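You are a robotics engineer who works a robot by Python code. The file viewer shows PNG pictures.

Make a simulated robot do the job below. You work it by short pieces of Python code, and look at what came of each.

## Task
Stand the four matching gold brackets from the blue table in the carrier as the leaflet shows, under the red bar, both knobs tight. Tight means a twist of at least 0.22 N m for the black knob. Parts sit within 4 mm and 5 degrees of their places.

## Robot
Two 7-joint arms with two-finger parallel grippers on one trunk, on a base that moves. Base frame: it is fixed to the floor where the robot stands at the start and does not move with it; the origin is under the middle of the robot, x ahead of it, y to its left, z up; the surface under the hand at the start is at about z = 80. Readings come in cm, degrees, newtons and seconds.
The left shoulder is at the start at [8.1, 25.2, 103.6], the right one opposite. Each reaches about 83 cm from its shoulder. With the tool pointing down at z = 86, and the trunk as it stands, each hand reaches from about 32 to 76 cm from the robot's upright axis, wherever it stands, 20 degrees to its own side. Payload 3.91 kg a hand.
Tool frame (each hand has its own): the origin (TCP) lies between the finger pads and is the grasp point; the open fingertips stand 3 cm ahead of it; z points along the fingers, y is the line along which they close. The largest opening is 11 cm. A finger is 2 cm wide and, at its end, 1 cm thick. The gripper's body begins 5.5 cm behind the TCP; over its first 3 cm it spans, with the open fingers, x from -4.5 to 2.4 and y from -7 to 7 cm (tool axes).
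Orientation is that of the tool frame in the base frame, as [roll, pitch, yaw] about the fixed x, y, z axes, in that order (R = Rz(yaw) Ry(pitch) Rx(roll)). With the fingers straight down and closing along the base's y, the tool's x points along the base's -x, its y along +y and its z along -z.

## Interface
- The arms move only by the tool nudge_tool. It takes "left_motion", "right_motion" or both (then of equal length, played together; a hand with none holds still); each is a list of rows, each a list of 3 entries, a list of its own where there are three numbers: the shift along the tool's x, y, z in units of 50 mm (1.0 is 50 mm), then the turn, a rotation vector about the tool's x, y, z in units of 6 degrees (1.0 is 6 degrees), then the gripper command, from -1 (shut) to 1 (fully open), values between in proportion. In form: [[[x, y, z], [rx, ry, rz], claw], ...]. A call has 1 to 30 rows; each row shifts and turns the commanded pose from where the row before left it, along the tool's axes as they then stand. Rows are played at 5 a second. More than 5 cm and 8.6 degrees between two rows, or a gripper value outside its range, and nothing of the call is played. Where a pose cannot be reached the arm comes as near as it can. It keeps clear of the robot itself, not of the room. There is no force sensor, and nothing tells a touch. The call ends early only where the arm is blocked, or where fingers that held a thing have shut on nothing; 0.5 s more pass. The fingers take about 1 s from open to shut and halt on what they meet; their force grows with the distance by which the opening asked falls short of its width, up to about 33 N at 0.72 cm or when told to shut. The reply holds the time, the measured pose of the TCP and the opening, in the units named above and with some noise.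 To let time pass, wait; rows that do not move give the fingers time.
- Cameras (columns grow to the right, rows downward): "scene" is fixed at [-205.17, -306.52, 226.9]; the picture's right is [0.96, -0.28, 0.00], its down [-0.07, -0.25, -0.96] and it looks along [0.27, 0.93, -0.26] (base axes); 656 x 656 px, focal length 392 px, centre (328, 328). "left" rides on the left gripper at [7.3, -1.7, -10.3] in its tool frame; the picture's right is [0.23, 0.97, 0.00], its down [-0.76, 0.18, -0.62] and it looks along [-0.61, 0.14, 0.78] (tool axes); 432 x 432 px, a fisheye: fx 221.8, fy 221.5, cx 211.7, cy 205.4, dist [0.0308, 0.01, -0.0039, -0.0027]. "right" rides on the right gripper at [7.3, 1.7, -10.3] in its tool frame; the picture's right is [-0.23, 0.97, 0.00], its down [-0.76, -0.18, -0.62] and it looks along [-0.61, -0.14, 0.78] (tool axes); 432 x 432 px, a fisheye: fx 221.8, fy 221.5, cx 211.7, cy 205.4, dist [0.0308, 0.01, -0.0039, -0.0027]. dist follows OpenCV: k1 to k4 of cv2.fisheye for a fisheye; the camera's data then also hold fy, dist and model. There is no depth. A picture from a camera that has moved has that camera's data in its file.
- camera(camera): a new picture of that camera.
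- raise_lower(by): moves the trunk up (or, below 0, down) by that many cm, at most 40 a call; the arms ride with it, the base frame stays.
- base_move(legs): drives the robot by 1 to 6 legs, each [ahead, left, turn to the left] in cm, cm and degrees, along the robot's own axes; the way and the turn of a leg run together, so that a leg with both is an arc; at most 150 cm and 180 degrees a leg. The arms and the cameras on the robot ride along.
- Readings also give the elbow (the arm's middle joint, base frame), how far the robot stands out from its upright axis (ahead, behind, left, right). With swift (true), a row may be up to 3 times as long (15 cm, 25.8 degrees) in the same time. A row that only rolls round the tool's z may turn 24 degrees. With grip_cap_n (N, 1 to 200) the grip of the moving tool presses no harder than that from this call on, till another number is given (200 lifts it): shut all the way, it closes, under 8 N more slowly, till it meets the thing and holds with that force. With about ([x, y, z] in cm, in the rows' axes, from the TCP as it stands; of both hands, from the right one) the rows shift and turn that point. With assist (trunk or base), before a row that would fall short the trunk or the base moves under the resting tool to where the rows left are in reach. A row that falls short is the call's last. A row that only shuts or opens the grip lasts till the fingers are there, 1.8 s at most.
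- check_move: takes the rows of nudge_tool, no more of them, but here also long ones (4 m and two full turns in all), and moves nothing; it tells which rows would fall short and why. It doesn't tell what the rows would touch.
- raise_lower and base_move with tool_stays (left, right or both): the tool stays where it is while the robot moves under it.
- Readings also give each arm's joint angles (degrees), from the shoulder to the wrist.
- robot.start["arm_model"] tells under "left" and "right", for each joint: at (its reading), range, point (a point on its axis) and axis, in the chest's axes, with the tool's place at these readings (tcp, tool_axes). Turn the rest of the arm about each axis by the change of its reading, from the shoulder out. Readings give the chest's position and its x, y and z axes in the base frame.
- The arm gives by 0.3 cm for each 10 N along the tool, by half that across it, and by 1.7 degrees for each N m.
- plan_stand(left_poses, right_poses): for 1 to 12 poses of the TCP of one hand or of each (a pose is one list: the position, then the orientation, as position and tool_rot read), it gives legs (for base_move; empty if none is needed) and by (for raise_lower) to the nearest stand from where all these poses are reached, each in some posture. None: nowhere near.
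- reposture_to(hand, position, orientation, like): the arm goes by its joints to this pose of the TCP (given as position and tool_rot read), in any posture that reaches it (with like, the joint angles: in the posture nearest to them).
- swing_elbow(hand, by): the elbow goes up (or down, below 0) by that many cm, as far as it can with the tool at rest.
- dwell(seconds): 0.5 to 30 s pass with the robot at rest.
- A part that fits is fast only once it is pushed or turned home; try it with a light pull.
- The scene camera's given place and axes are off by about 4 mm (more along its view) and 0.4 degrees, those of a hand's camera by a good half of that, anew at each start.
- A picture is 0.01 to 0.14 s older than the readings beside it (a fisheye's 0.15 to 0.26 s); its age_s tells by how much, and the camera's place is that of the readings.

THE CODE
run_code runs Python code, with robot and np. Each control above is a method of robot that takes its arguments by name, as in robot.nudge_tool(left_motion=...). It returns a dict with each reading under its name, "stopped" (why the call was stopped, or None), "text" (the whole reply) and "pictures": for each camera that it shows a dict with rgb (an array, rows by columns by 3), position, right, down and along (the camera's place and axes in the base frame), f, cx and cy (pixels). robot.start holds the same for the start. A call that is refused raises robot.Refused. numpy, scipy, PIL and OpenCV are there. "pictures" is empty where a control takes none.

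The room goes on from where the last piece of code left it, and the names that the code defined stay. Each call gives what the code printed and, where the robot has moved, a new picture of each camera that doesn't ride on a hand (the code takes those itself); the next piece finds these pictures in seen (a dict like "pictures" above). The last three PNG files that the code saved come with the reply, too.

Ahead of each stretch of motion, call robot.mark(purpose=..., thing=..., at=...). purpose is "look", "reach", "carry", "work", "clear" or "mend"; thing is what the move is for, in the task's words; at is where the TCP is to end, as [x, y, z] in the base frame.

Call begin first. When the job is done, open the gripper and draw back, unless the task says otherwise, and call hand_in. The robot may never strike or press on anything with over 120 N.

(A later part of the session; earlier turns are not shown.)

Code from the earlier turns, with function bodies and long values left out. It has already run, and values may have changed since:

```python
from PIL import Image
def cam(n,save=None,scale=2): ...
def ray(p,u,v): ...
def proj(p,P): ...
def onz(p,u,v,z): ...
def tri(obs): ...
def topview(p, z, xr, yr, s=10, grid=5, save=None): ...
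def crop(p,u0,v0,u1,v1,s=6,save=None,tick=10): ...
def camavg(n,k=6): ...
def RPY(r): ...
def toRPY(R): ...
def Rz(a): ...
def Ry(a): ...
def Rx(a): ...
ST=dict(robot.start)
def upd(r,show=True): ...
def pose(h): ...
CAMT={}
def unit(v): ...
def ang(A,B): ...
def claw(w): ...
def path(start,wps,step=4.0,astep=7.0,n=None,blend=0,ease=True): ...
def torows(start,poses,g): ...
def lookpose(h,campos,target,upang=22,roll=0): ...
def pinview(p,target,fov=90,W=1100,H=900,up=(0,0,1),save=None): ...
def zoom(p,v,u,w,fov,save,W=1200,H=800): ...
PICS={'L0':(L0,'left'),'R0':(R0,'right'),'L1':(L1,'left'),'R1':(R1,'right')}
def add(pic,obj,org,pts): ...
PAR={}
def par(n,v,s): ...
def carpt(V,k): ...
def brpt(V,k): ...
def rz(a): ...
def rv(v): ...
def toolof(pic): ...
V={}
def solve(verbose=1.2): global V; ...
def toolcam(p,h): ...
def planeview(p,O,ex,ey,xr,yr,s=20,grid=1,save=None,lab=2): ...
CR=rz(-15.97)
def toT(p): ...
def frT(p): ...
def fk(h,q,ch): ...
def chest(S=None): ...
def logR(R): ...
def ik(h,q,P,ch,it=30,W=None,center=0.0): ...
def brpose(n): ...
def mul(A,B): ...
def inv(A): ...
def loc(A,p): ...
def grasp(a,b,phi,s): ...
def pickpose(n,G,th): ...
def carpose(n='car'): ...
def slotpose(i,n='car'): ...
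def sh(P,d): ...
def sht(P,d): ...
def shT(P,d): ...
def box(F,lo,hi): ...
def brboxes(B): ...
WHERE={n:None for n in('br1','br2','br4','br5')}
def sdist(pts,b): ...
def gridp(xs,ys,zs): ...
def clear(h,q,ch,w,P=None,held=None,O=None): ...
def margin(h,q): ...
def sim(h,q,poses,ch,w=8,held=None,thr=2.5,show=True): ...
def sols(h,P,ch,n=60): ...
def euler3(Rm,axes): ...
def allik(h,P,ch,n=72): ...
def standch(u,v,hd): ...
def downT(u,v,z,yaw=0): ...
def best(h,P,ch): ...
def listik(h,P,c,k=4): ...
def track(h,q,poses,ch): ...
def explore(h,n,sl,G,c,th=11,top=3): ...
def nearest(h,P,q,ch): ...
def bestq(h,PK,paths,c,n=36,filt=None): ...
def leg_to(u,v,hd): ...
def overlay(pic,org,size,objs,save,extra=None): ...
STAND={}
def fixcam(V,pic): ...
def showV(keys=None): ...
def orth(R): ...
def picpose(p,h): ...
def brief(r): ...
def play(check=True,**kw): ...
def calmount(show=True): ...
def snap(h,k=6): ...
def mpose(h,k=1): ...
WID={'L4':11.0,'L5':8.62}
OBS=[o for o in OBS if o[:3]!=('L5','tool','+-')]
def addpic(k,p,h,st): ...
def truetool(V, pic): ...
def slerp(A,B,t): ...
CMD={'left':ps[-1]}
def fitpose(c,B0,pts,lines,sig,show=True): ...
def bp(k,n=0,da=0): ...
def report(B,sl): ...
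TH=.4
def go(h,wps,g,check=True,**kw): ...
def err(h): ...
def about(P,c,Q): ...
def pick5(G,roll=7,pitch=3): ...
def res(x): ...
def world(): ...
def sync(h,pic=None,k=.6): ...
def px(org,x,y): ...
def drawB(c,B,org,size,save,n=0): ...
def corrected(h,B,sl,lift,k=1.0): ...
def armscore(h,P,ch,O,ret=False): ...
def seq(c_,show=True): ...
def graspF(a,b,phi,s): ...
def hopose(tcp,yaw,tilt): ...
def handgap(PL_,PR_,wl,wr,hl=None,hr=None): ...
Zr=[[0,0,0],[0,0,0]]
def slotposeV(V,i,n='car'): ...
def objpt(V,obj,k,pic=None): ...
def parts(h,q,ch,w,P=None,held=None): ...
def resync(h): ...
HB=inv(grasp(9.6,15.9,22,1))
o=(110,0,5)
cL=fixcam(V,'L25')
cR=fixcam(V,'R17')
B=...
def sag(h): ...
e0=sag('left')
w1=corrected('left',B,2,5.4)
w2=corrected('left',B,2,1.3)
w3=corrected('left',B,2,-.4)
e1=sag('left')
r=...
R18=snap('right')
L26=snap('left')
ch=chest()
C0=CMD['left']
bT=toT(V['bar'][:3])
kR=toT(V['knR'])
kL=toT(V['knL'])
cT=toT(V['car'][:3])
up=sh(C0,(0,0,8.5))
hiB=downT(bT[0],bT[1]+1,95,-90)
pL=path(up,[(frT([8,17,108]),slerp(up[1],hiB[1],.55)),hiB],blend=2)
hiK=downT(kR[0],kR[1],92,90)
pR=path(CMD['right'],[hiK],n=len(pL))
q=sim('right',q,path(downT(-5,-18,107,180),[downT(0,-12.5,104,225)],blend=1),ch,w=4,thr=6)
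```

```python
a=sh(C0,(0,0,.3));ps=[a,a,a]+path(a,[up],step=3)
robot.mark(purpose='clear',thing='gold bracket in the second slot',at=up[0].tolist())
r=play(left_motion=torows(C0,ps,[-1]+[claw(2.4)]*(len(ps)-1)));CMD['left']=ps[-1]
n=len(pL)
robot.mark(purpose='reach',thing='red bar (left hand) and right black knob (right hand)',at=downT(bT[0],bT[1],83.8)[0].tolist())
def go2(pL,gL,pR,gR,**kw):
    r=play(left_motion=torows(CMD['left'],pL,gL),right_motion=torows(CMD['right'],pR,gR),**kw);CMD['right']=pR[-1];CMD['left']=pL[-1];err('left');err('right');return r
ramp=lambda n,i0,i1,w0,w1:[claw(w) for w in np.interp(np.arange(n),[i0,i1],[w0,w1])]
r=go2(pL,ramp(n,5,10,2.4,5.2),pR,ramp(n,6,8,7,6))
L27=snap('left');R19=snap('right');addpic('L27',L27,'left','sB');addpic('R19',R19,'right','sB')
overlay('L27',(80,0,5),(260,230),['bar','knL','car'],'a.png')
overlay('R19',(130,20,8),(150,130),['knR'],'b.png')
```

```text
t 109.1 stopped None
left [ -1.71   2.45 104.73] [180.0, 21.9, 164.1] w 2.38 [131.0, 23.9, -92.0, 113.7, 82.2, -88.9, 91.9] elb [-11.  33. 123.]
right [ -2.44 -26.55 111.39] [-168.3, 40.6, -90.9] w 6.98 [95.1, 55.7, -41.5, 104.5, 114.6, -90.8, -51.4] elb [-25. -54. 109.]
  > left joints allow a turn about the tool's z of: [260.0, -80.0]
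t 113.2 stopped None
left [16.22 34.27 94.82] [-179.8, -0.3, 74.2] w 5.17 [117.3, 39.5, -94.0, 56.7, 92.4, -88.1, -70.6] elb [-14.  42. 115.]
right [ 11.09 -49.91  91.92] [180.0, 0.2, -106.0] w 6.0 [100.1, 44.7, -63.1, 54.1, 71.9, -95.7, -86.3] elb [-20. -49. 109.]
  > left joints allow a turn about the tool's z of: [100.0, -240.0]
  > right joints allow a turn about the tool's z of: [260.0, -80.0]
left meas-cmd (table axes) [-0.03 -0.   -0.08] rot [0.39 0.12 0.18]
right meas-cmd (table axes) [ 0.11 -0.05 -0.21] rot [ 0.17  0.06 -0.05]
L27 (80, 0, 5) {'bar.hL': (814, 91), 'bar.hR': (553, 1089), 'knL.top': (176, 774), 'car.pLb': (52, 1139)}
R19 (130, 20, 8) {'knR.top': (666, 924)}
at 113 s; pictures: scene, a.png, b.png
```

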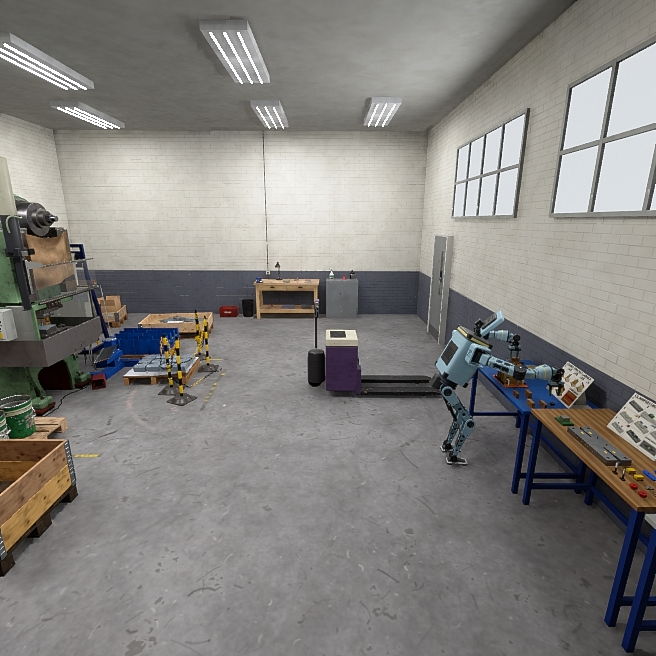

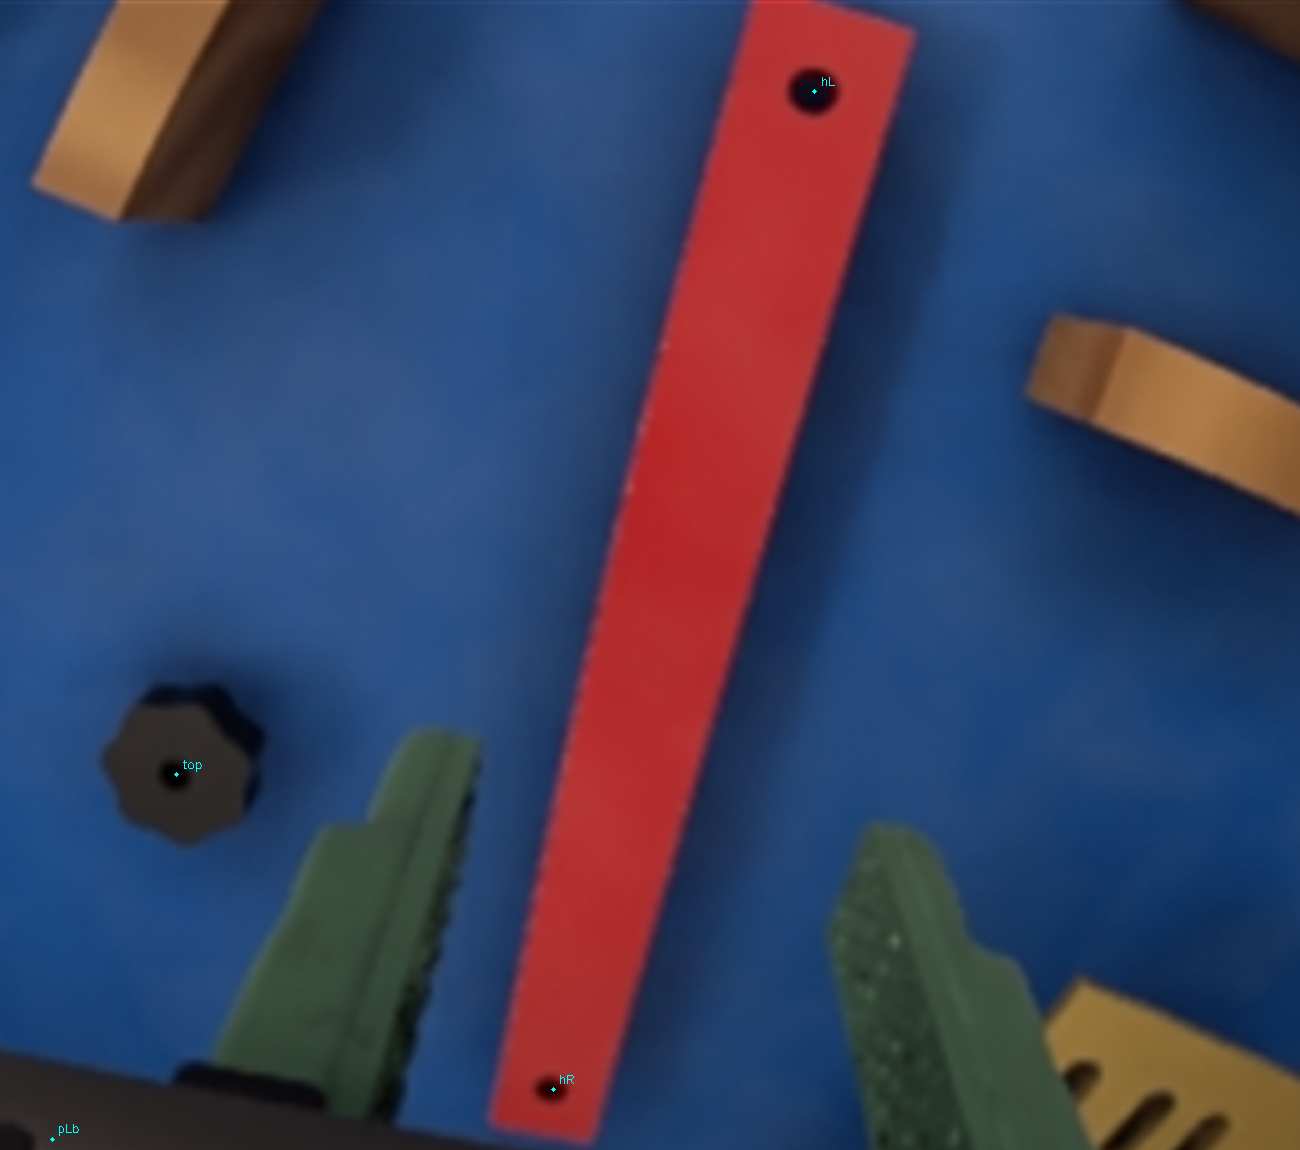

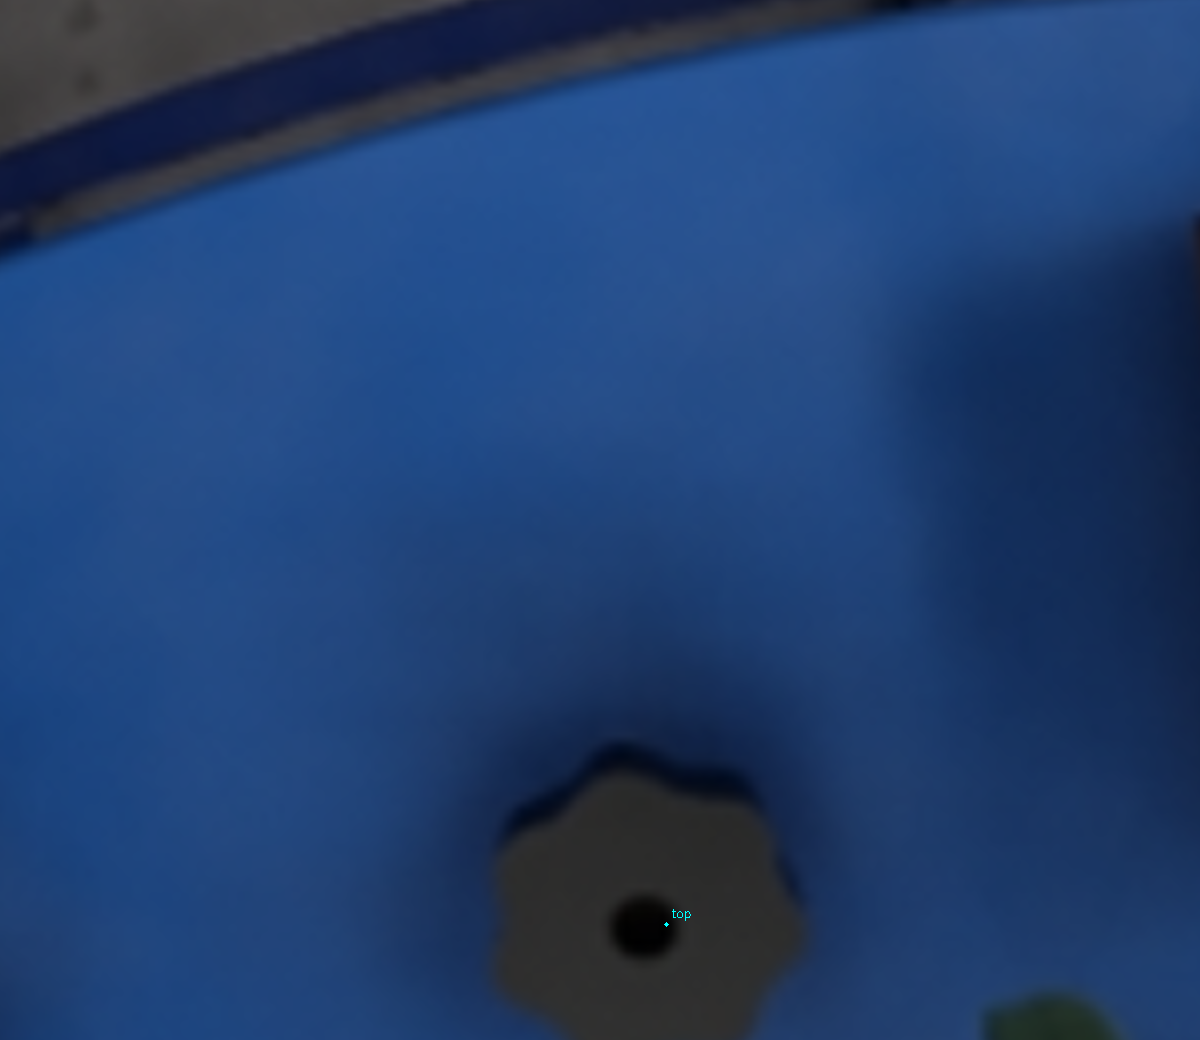

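```python
add('L27','bar',(80,0,5),dict(hL=(813.5,91.5),hR=(551,1089.5)));add('L27','knL',(80,0,5),dict(top=(175,774)))
add('R19','knR',(130,20,8),dict(top=(645,928)))
SD=solve();showV(['car','bar','knL','knR','pv','mleft','mright']);print(V['pL27'],V['pR19'])
cL=fixcam(V,'L27');cR=fixcam(V,'R19')
def bright(c,g=.6): q=dict(c);q['rgb']=(255*(c['rgb']/255.)**g).astype(np.uint8);return q
a=planeview(bright(cL),V['knL'],-CR[:,1],CR[:,0],(-3,3),(-3,3),100,lab=1);b=planeview(bright(cR),V['knR'],-CR[:,1],CR[:,0],(-3,3),(-3,3),100,lab=1)
Image.fromarray(np.hstack([a,b])).save('a.png')
planeview(bright(cL,.9),objpt(V,'bar','hL'),-CR[:,1],CR[:,0],(-3,3),(-2,2),150,lab=1,grid=.5,save='b.png')
for h,k in(('left','L27'),('right','R19')): T=truetool(V,k);print((T[0]-CMD[h][0])@CR,np.degrees(logR(T[1]@CMD[h][1].T))@CR)
print('table z from support',tri([(cL,80+1025/5,396/5),(fixcam(V,'L23'),20+380/4,392/4)]))
```

```text
rms 0.29900622313964176
('L4', 'tool', '+-', 134.25, 139.0) [-0.16  1.33]
('L4', 'tool', '--', 132.5, 167.0) [ 0.28 -2.31]
('L7', 'car', 'pLt', 286.8, 186.4) [-0.29  1.43]
('R4', 'tool', '--', 178.5, 184.25) [0.15 1.2 ]
{'car': [58.99, -23.08, 80.79, -16.03], 'bar': [83.95, 4.14, 82.35, -15.95], 'knL': [72.41, 2.57, 82.59], 'knR': [56.17, -74.28, 82.52], 'pv': [12.52], 'mleft': [-0.17, 0.15, -0.08, -0.07, 0.24, -0.05], 'mright': [-0.03, 0.48, -0.59, -0.05, 0.18, 0.12]}
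[ 0.02 -0.   -0.    0.    0.02 -0.02] [ 0.1  -0.03 -0.01  0.01  0.03  0.01]
[-0.09  0.01 -0.08] [0.39 0.12 0.28]
[ 0.01 -0.07 -0.22] [0.17 0.09 0.03]
table z from support (array([97.52, 10.69, 73.73]), [22.48338781629913, 28.491479060319627])
at 113 s; pictures: a.png, b.png
```

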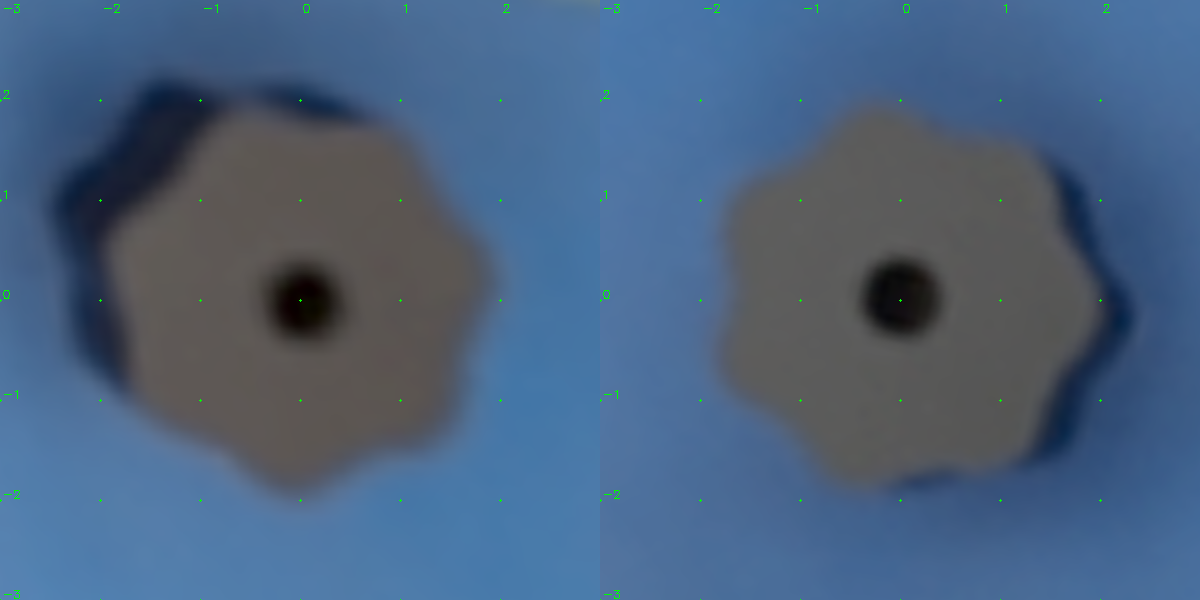

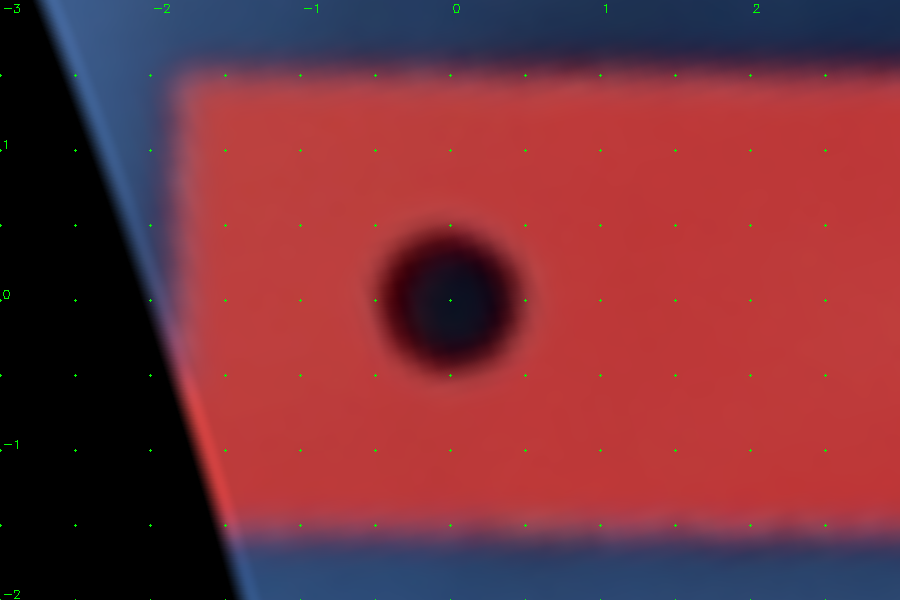

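```python
sync('left','L27',.8);sync('right','R19',.8)
bT=toT(V['bar'][:3]);kR=toT(V['knR']);kL=toT(V['knL'])
PB=downT(bT[0],bT[1],83.75,-90+(V['bar'][3]+15.97));PKR=downT(kR[0]+.08,kR[1],83.85,99.8)
pL=path(CMD['left'],[PB],n=7);pR=path(CMD['right'],[sh(PKR,(0,0,3)),PKR],n=7,step=2,blend=.3)
r=go2(pL,claw(5.2),pR,claw(6))
L28=snap('left');R20=snap('right');addpic('L28',L28,'left','sB');addpic('R20',R20,'right','sB')
def tcam(p,h):
    m=V['m'+h];T=mul(CAMT[h],(m[:3],rv(m[3:])));q=dict(p);q['position']=T[0];q['right'],q['down'],q['along']=T[1].T;return q
planeview(bright(tcam(L28,'left'),.8),[0,0,1.4],[0,1,0],[1,0,0],(-5,5),(-5,10),60,lab=1,save='a.png')
planeview(bright(tcam(R20,'right')),[0,0,1.35],[0,1,0],[1,0,0],(-5,5),(-4,4),100,lab=1,save='b.png');
```

```text
t 115.0 stopped None
left [16.44 33.15 83.84] [179.7, 0.3, 74.1] w 5.17 [107.1, 36.3, -95.3, 52.3, 90.9, -76.7, -71.6] elb [-13.  40. 110.]
right [ 11.24 -49.92  83.91] [180.0, -0.2, -96.3] w 6.0 [93.9, 41.6, -63.8, 48.4, 70.4, -87.1, -98.2] elb [-19. -48. 106.]
  > left joints allow a turn about the tool's z of: [100.0, -240.0]
  > right joints allow a turn about the tool's z of: [280.0, -70.0]
left meas-cmd (table axes) [ 0.18 -0.05  0.08] rot [-0.17 -0.33  0.13]
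right meas-cmd (table axes) [ 0.05 -0.02  0.14] rot [-0.09  0.05 -0.36]
at 115 s; pictures: scene, a.png, b.png
```

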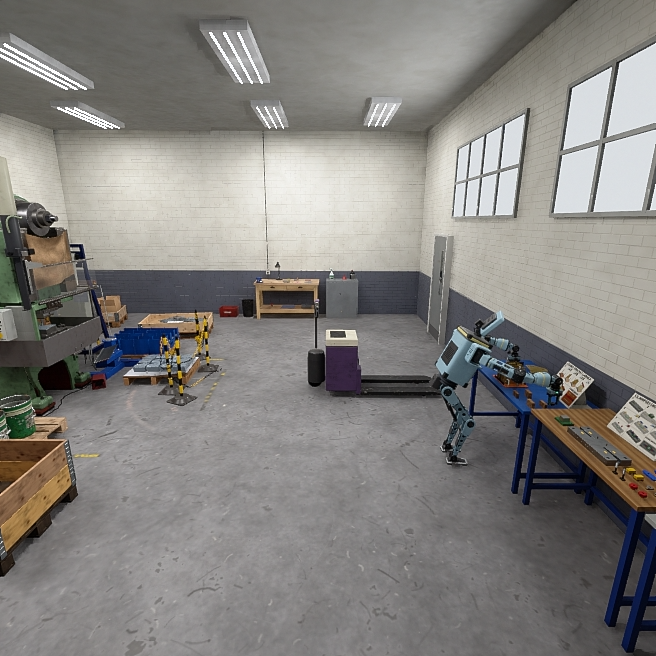

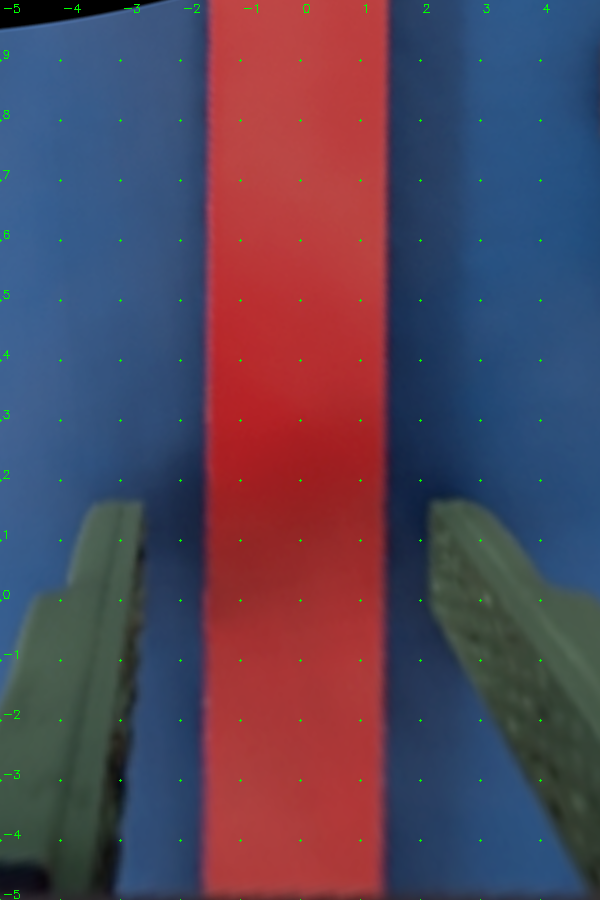

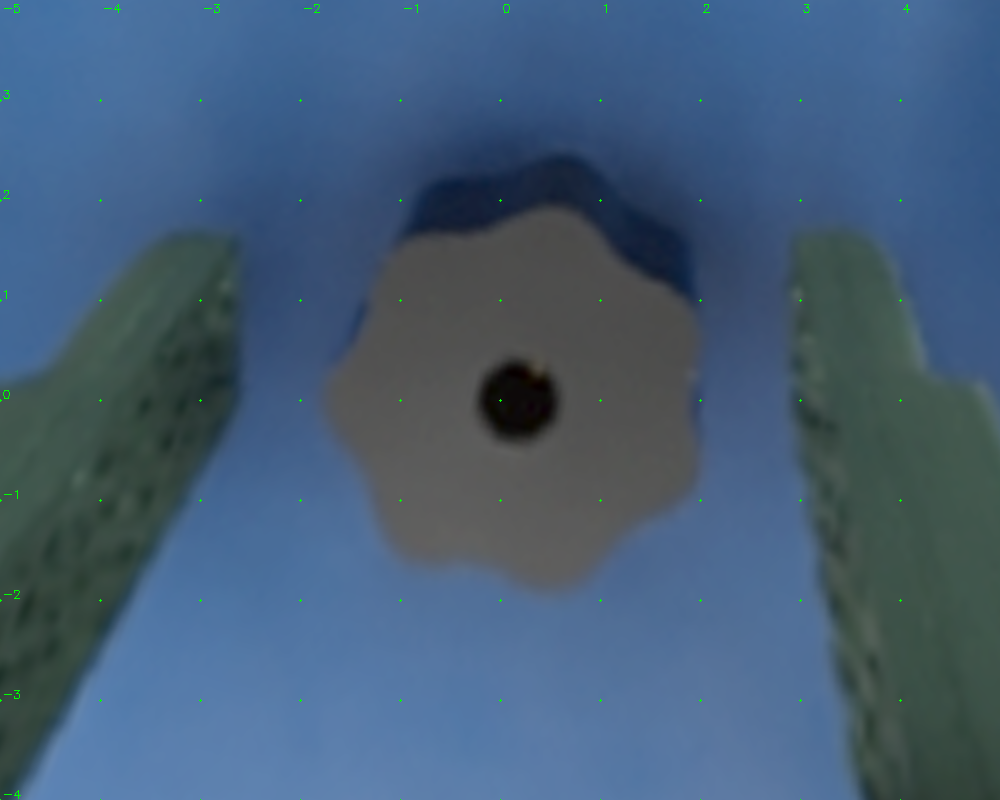

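```python
r=play(left_motion=[Zr+[claw(w)] for w in(4.3,3.5,2.8,0)],right_motion=[Zr+[claw(w)] for w in(5.1,4.3,3.6,0)])
L29=snap('left');R21=snap('right');err('left');err('right')
planeview(bright(tcam(L29,'left'),.8),[0,0,1.4],[0,1,0],[1,0,0],(-5,5),(-5,10),60,lab=1,save='a.png')
planeview(bright(tcam(R21,'right')),[0,0,1.35],[0,1,0],[1,0,0],(-5,5),(-4,4),100,lab=1,save='b.png')
ch=chest();cT=toT(V['car'][:3])
WAIT=downT(-4.5,-18.5,107.5,178);BEH=downT(cT[0]+4.5,cT[1]+3.5,107,-90)
pL=path(CMD['left'],[sh(CMD['left'],(0,0,6)),downT(15,28,102,-90),BEH],blend=1.2,step=3.3);n=len(pL)
pR=path(CMD['right'],[sh(CMD['right'],(0,0,8)),downT(4,-38,104,135),WAIT],blend=1.2,n=n);print(n,len(path(CMD['right'],[sh(CMD['right'],(0,0,8)),downT(4,-38,104,135),WAIT])))
sim('left',ST['left_joint angles'],pL,ch,w=3,thr=5);sim('right',ST['right_joint angles'],pR,ch,w=4,thr=5)
print(robot.check_move(left_motion=torows(CMD['left'],pL,-1),right_motion=torows(CMD['right'],pR,-1))['text'])
```

```text
t 117.4 stopped None
left [16.45 33.21 83.8 ] [-179.8, 0.3, 74.2] w 2.97 [107.0, 35.9, -95.3, 51.4, 91.2, -77.2, -72.1] elb [-13.  40. 110.]
right [ 11.44 -49.83  83.91] [180.0, -0.2, -96.3] w 3.71 [93.8, 41.7, -63.8, 48.6, 70.4, -87.2, -98.0] elb [-19. -48. 106.]
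  > left joints allow a turn about the tool's z of: [100.0, -240.0]
  > right joints allow a turn about the tool's z of: [280.0, -70.0]
left meas-cmd (table axes) [0.07 0.   0.06] rot [-0.21  0.13  0.02]
right meas-cmd (table axes) [0.03 0.23 0.15] rot [-0.19  0.04 -0.25]
16 15
 q [129.  19. -89.  84. 102. -97. -22.] err 0.000 marg 18.0 J6 jstep 5 elbowT [-10.  31. 122.] {('finger', 'table'): 2.3, ('finger', 'bar'): -0.1}
 q [ 111.   34.  -62.  110.   95. -115. -105.] err 0.000 marg 0.0 J6 jstep 7 elbowT [-15. -44. 113.] {('finger', 'table'): 2.6, ('finger', 'knobs'): 0.8, ('finger', 'supbr5'): 4.4}
every row is in reach
at 117 s; pictures: scene, a.png, b.png
```

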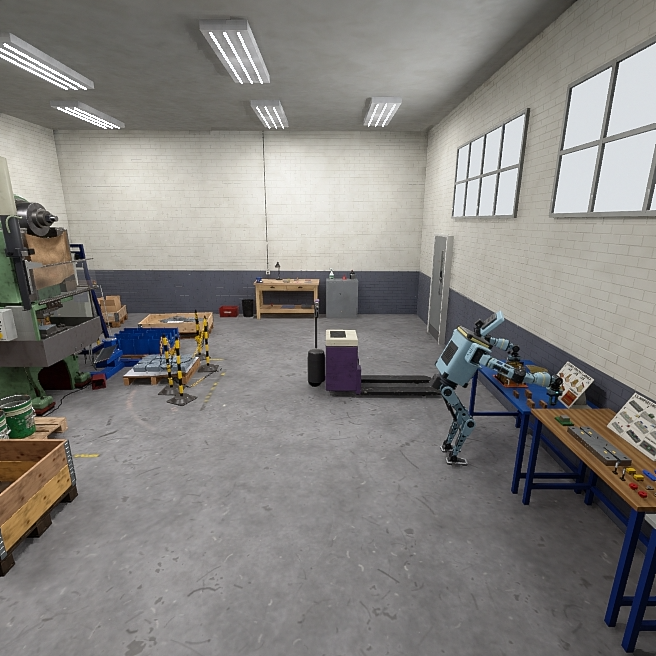

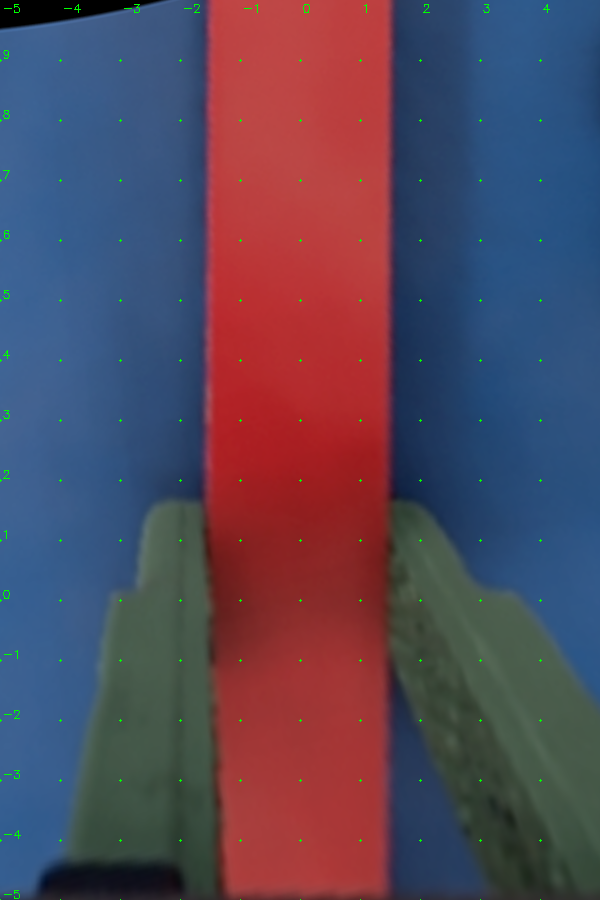

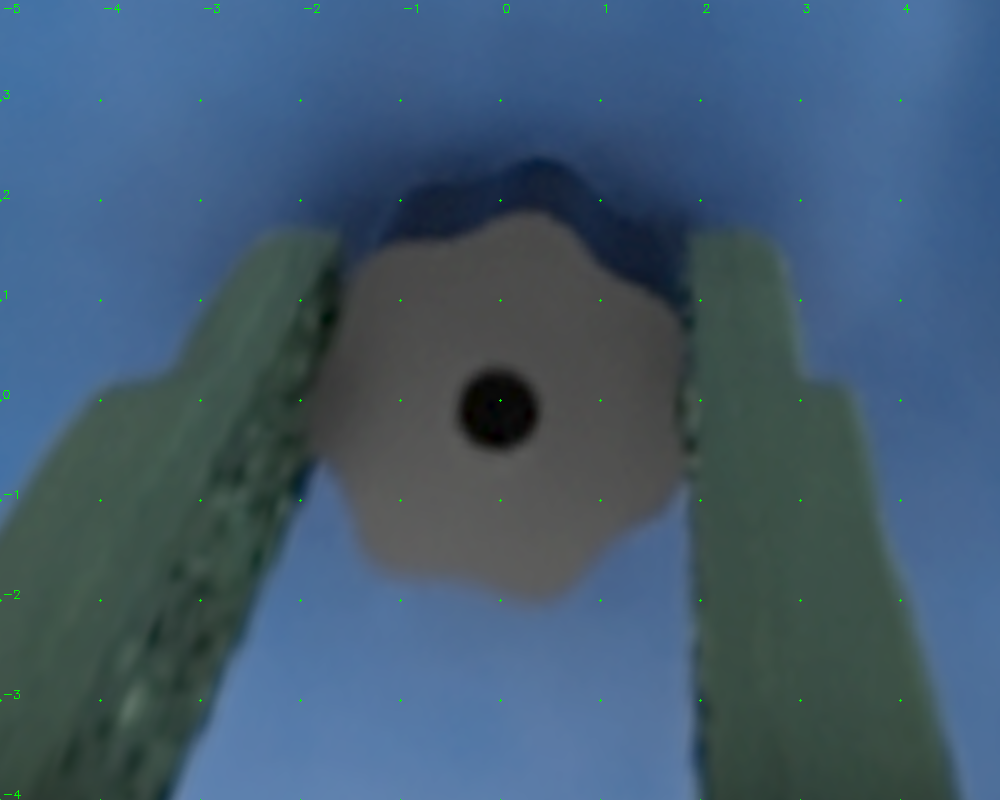

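```python
robot.mark(purpose='carry',thing='red bar to the posts, right black knob to beside its post',at=downT(cT[0],cT[1],100)[0].tolist())
r=go2(pL,-1,pR,-1)
L30=snap('left');R22=snap('right');addpic('L30',L30,'left','sB');addpic('R22',R22,'right','sB')
ex={}
for i in(1,2,3,4):
    S=slotpose(i);ex.update({'%d%s'%(i,k):S[0]+S[1]@bp(k,TH/2) for k in('P1','P2','P3','P5')})
overlay('L30',(40,0,5),(260,220),['car'],'a.png',ex)
overlay('R22',(170,0,5),(260,220),['car'],'b.png',ex)
```

```text
t 121.1 stopped None
left [  4.29   3.77 107.07] [180.0, 0.2, 74.2] w 2.97 [129.6, 19.6, -89.0, 84.1, 102.1, -96.5, -22.5] elb [-10.  31. 122.]
right [ -4.38 -18.28 107.53] [179.7, 0.1, -18.2] w 3.71 [127.2, 37.6, -82.1, 109.2, 103.1, -101.0, -106.5] elb [-17. -46. 120.]
  > left joints allow a turn about the tool's z of: [150.0, -200.0]
  > right joints allow a turn about the tool's z of: [290.0, -60.0]
left meas-cmd (table axes) [0.03 0.04 0.08] rot [-0.2   0.    0.14]
right meas-cmd (table axes) [-0.17  0.19 -0.1 ] rot [-0.22  0.   -0.25]
L30 (40, 0, 5) {'car.NR': (356, 863), 'car.NL': (410, 80), 'car.FL': (1102, 209), 'car.FR': (871, 960), 'car.kR': (354, 791), 'car.kL': (388, 217), 'car.oL': (1059, 344), 'car.oR': (891, 893), 'car.f1': (484, 340), 'car.f2': (466, 493), 'car.f3': (454, 635), 'car.f4': (446, 764), 'car.r1': (934, 462), 'car.r2': (894, 608), 'car.r3': (858, 742), 'car.r4': (826, 863), 'car.pRb': (652, 874), 'car.pLb': (786, 193), 'car.pLs': (726, 134), 'car.pLt': (705, 114), '1P1': (299, 342), '1P2': (504, 425), '1P3': (851, 489), '1P5': (1090, 607), '2P1': (290, 511), '2P2': (480, 657), '2P3': (796, 716), '2P5': (1017, 814), '3P1': (289, 666), '3P2': (468, 855), '3P3': (752, 909), '3P5': (954, 987), '4P1': (293, 804), '4P2': (463, 1017), '4P3': (718, 1065)}
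R22 (170, 0, 5) {'car.NR': (156, 732), 'car.kR': (28, 767)}
at 121 s; pictures: scene, a.png, b.png
```

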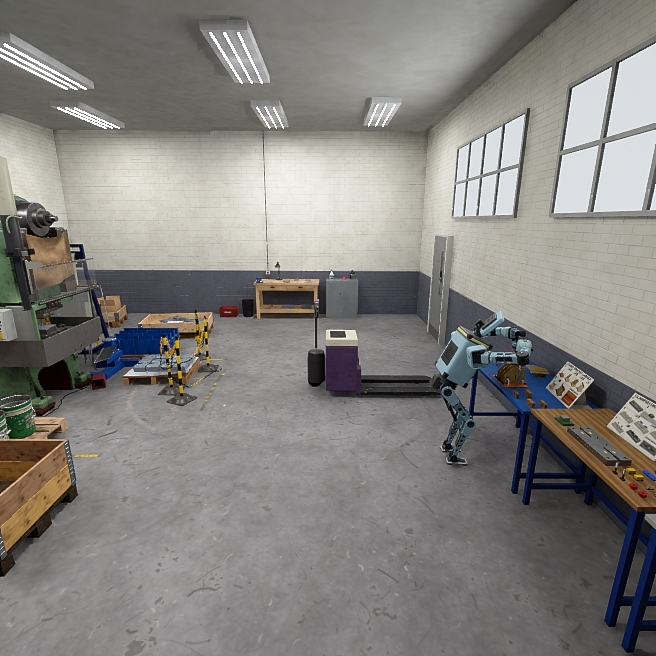

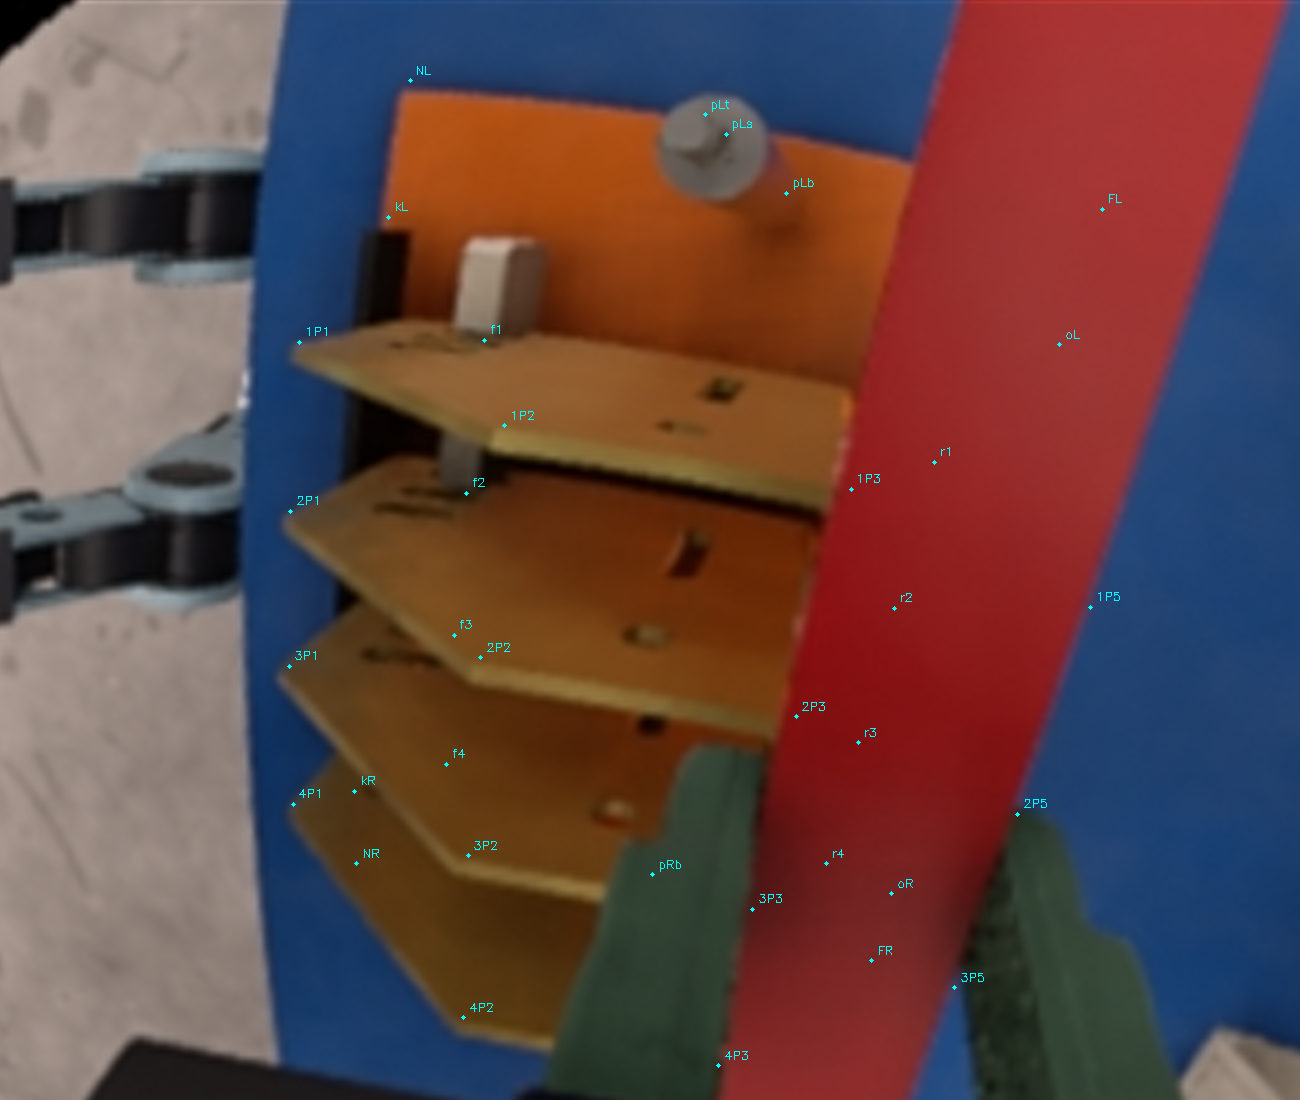

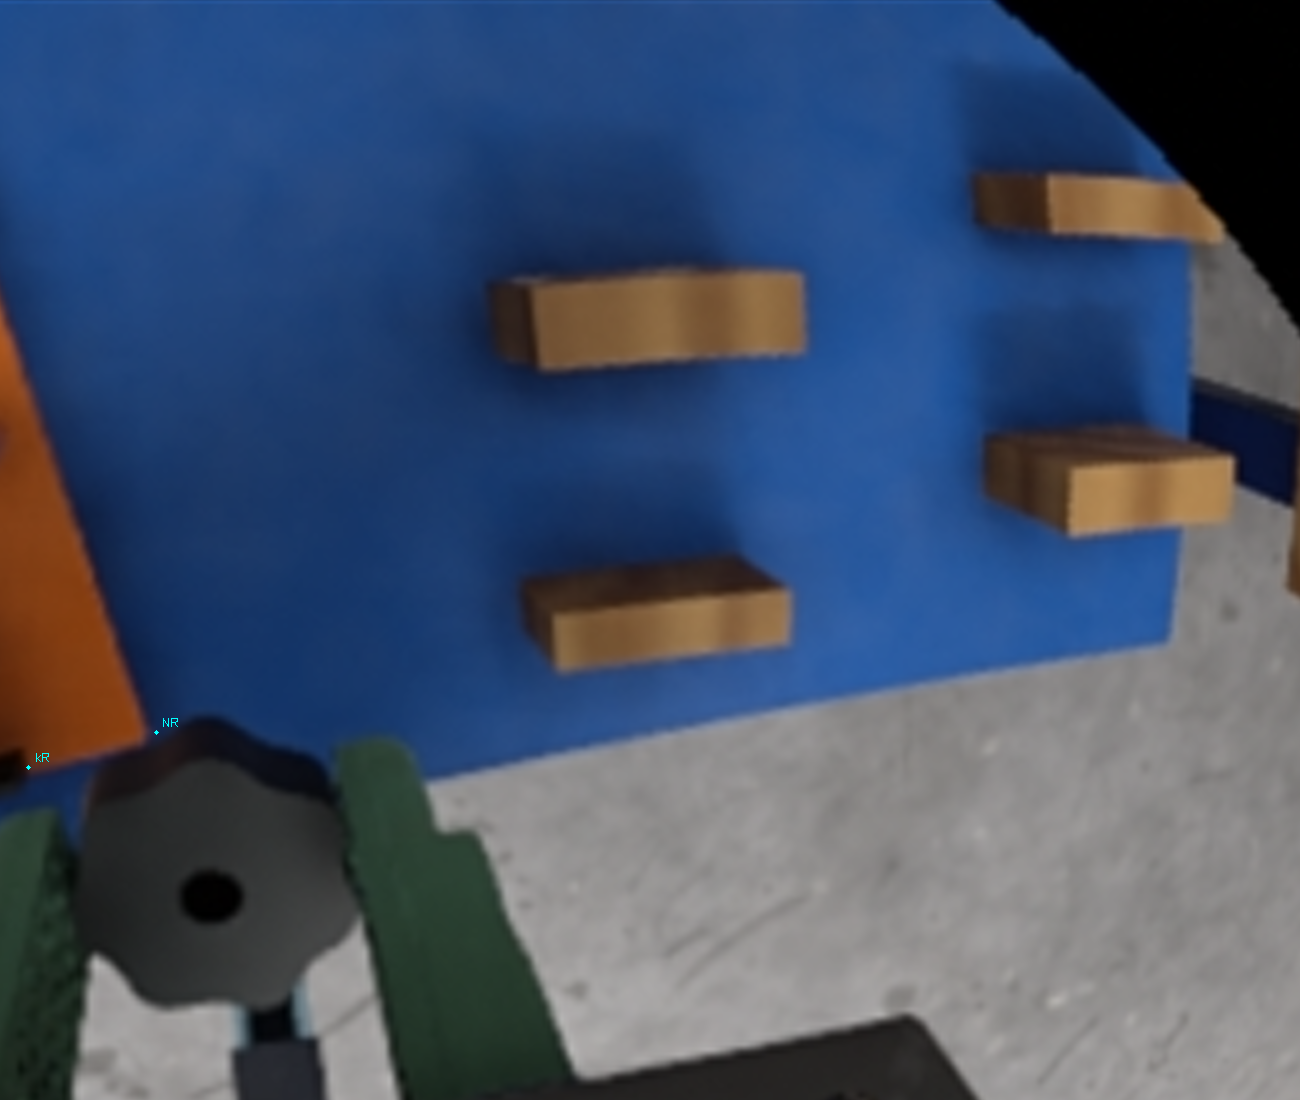

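```python
HBAR=(np.array([0,0,1.42]),np.array([[0,1.,0],[1,0,0],[0,0,-1]]).T)
Bb=mul(picpose(L30,'left'),HBAR);ex['hR']=Bb[0]+Bb[1]@[0,-12.52,0]
overlay('R22',(0,0,6),(210,170),['car'],'a.png',ex)
crop(L30,160,10,205,50,24,'b.png',5);
```

```text
R22 (0, 0, 6) {'car.NR': (1207, 879), 'car.FL': (177, 593), 'car.FR': (972, 170), 'car.kR': (1054, 921), 'car.oL': (230, 556), 'car.oR': (791, 242), 'car.f1': (494, 995), 'car.f2': (607, 951), 'car.f3': (735, 904), 'car.f4': (877, 856), 'car.r1': (314, 600), 'car.r2': (431, 529), 'car.r3': (567, 455), 'car.r4': (722, 381), 'car.pRb': (1009, 513), 'car.pRs': (835, 663), 'car.pRt': (783, 710), 'car.pLb': (337, 805), '1P3': (37, 879), '2P3': (149, 798), '2P5': (71, 567), '3P2': (448, 987), '3P3': (292, 706), '3P5': (218, 450), '4P2': (628, 914), '4P3': (472, 602), '4P5': (407, 320), 'hR': (222, 618)}
at 121 s; pictures: a.png, b.png
```

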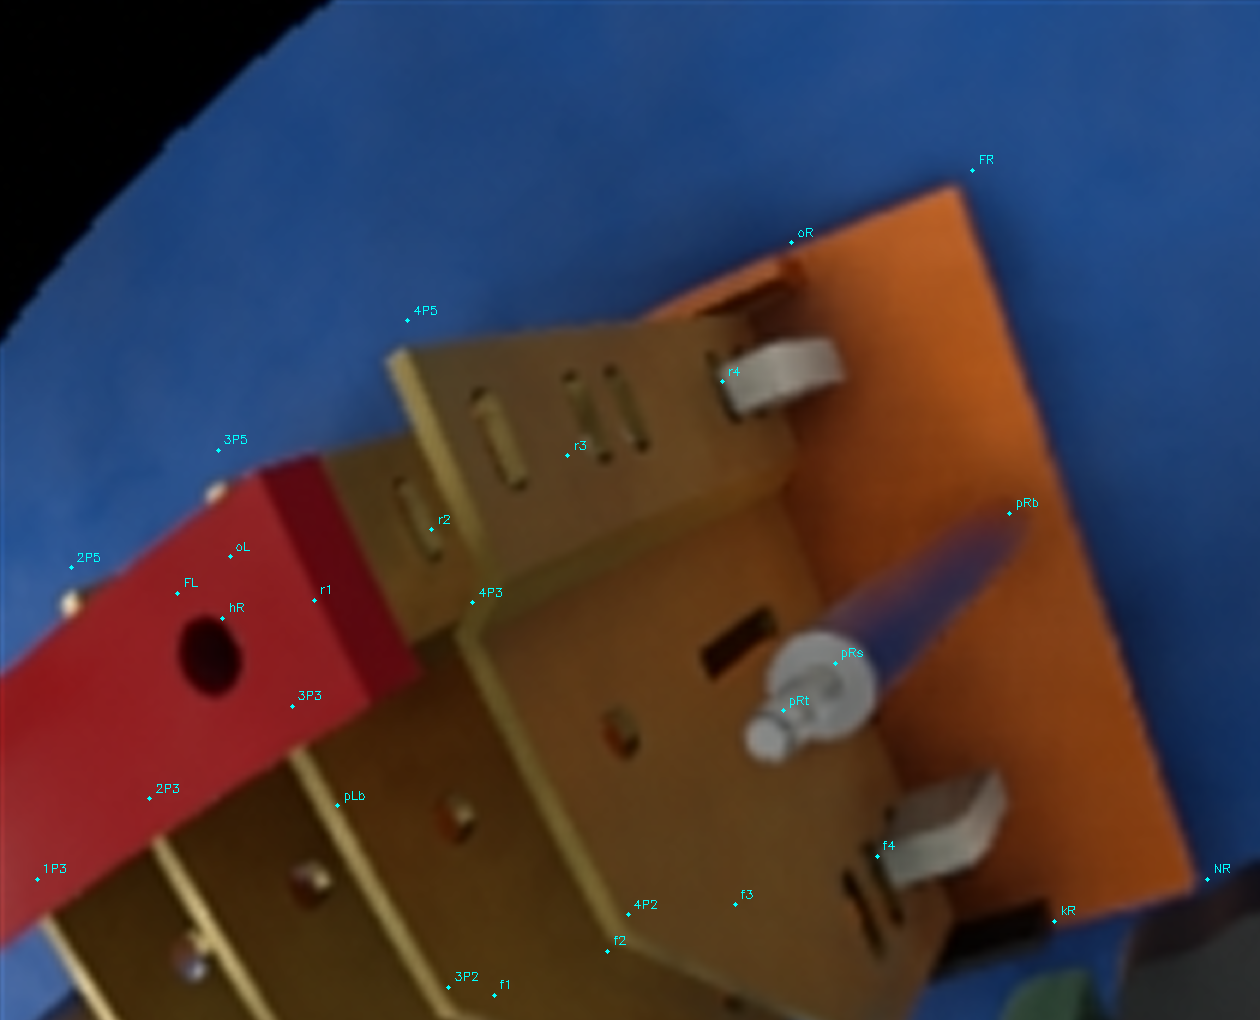

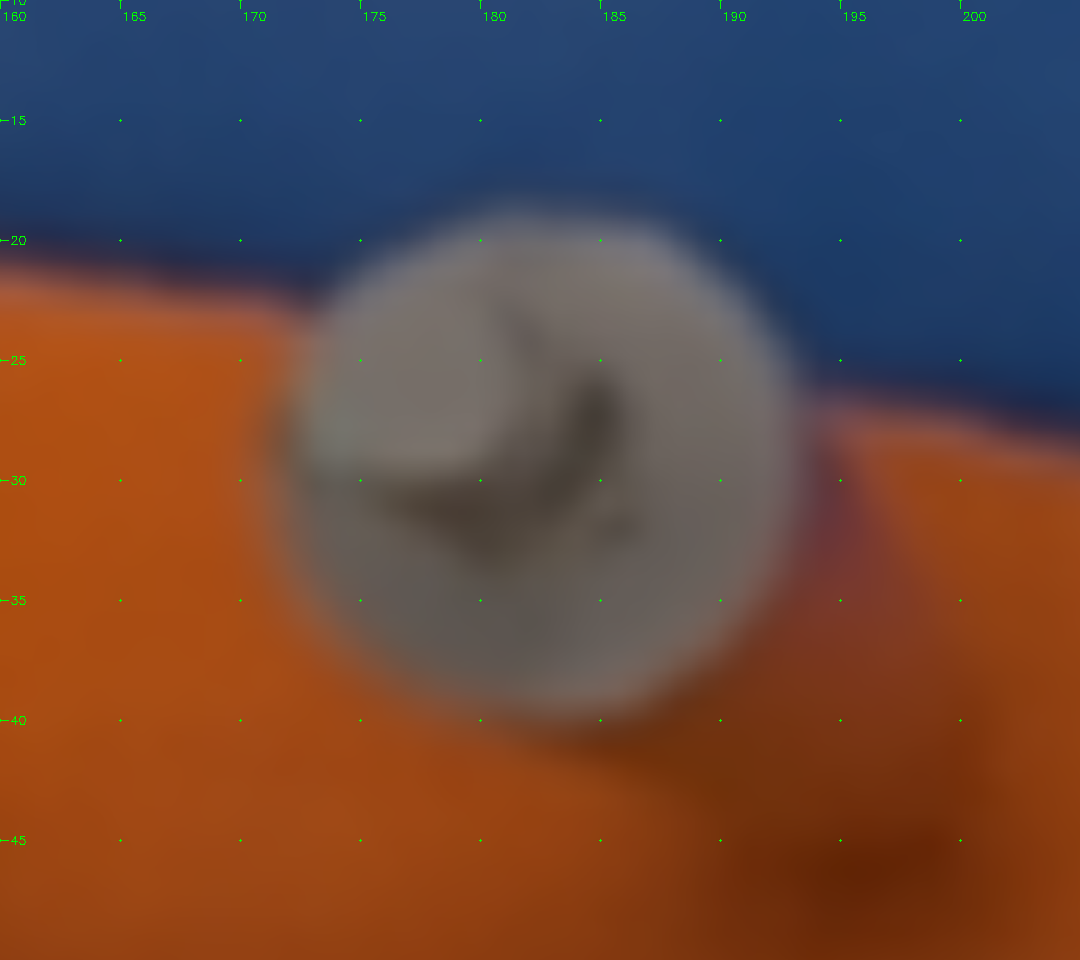

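```python
_carpt=carpt
par('pf',19.75,.5)
def carpt(V,k):
    if k in('pLf','pRf'): return np.array([0,V['pv'][0]*(1 if k[1]=='L' else -1),V['pf'][0]])
    return _carpt(V,k)
par('sl2',[0,0],[.15,.15])
for k in PICS: par('p'+k,[0]*6,[.2]*3+[.15]*3)
def addpic(k,p,h,st):
    PICS[k]=(p,h);par('p'+k,[0]*6,[.2]*3+[.15]*3);STAND[k]=st;WID[k]=ST[h+'_grip_width']
o=(40,0,5)
add('L30','car',o,dict(NL=(401,91),kL=(375,231)));add('L30','car',(0,0,1),dict(pLs=(182.3,29.4),pLf=(177.2,25.7)))
add('L30','sl1',o,dict(P1m=(292,353),P2m=(494,440)));add('L30','sl2',o,dict(P1m=(283,524),P2m=(471,675)));add('L30','sl3',o,dict(P1m=(278,677),P2m=(454,867)));add('L30','sl4',o,dict(P1m=(287,812),P2m=(455,1026)))
o=(0,0,6)
add('R22','car',o,dict(FR=(958,184),NR=(1197,890),pRs=(822,686),pRf=(768,739),oR=(779,258)))
add('R22','sl4',o,dict(P5m=(396,352),P3m=(463,624),P2m=(618,935)));add('R22','sl3',o,dict(P2m=(443,1013)))
OBS=[x for x in OBS if x[:3] not in(('L4','tool','--'),('L7','car','pLt'))]
for k in('L16','L17','L28','R12','R20'):
    PICS.pop(k,None);PAR.pop('p'+k,None);V.pop('p'+k,None)
SD=solve();showV(['car','bar','pv','ps','pt','pf','H','sl1','sl2','sl3','sl4','mleft','mright','knL','tip']);print(V['pL30'],V['pR22'])
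cR=fixcam(V,'R22');T=truetool(V,'L30');C=carpose()
Bb=mul(T,HBAR);print('bar by tool: hR',loc(C,Bb[0]+Bb[1]@[0,-12.52,0]),'hL',loc(C,Bb[0]+Bb[1]@[0,12.52,0]))
for dz in(-.3,0,.3):
    z=(Bb[0]+Bb[1]@[0,-12.52,0])[2]+dz
    print(dz,[loc(C,onz(cR,*px(o,*p),z)) for p in[(210,656),(259,471),(371,706)]],[loc(C,onz(cR,*px(o,*p),z-1.0)) for p in[(320,453),(426,677)]])
planeview(bright(tcam(L30,'left'),.8),[0,0,1.4],[0,1,0],[1,0,0],(-3,3),(-5,10),70,lab=1,grid=.5,save='a.png');
```

```text
rms 0.27419568289514545
{'car': [59.0, -23.08, 80.79, -15.99], 'bar': [83.91, 4.13, 82.32, -15.9], 'pv': [12.52], 'ps': [16.79], 'pt': [19.52], 'pf': [19.59], 'H': [16.79], 'sl1': [0.11, -0.04], 'sl2': [0.13, 0.1], 'sl3': [-0.01, 0.04], 'sl4': [0.12, 0.03], 'mleft': [-0.18, 0.13, -0.04, -0.03, 0.26, -0.11], 'mright': [-0.05, 0.44, -0.56, -0.06, 0.23, 0.15], 'knL': [72.38, 2.56, 82.57], 'tip': [0.94, 2.94, 0.13]}
[ 0.18 -0.13 -0.14  0.12  0.08  0.15] [ 0.19 -0.27 -0.16  0.04  0.1   0.12]
bar by tool: hR [ 4.68 -8.73 24.9 ] hL [ 4.61 16.31 24.88]
-0.3 [array([ 4.57, -8.68, 24.6 ]), array([  6.04, -10.5 ,  24.6 ]), array([  3.07, -10.49,  24.6 ])] [array([  6.01, -10.62,  23.6 ]), array([  3.04, -10.63,  23.6 ])]
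0 [array([ 4.54, -8.96, 24.9 ]), array([  5.98, -10.73,  24.9 ]), array([  3.07, -10.72,  24.9 ])] [array([  5.95, -10.83,  23.9 ]), array([  3.04, -10.84,  23.9 ])]
0.3 [array([ 4.51, -9.24, 25.2 ]), array([  5.91, -10.96,  25.2 ]), array([  3.08, -10.96,  25.2 ])] [array([  5.89, -11.05,  24.2 ]), array([  3.05, -11.06,  24.2 ])]
at 121 s; pictures: a.png
```

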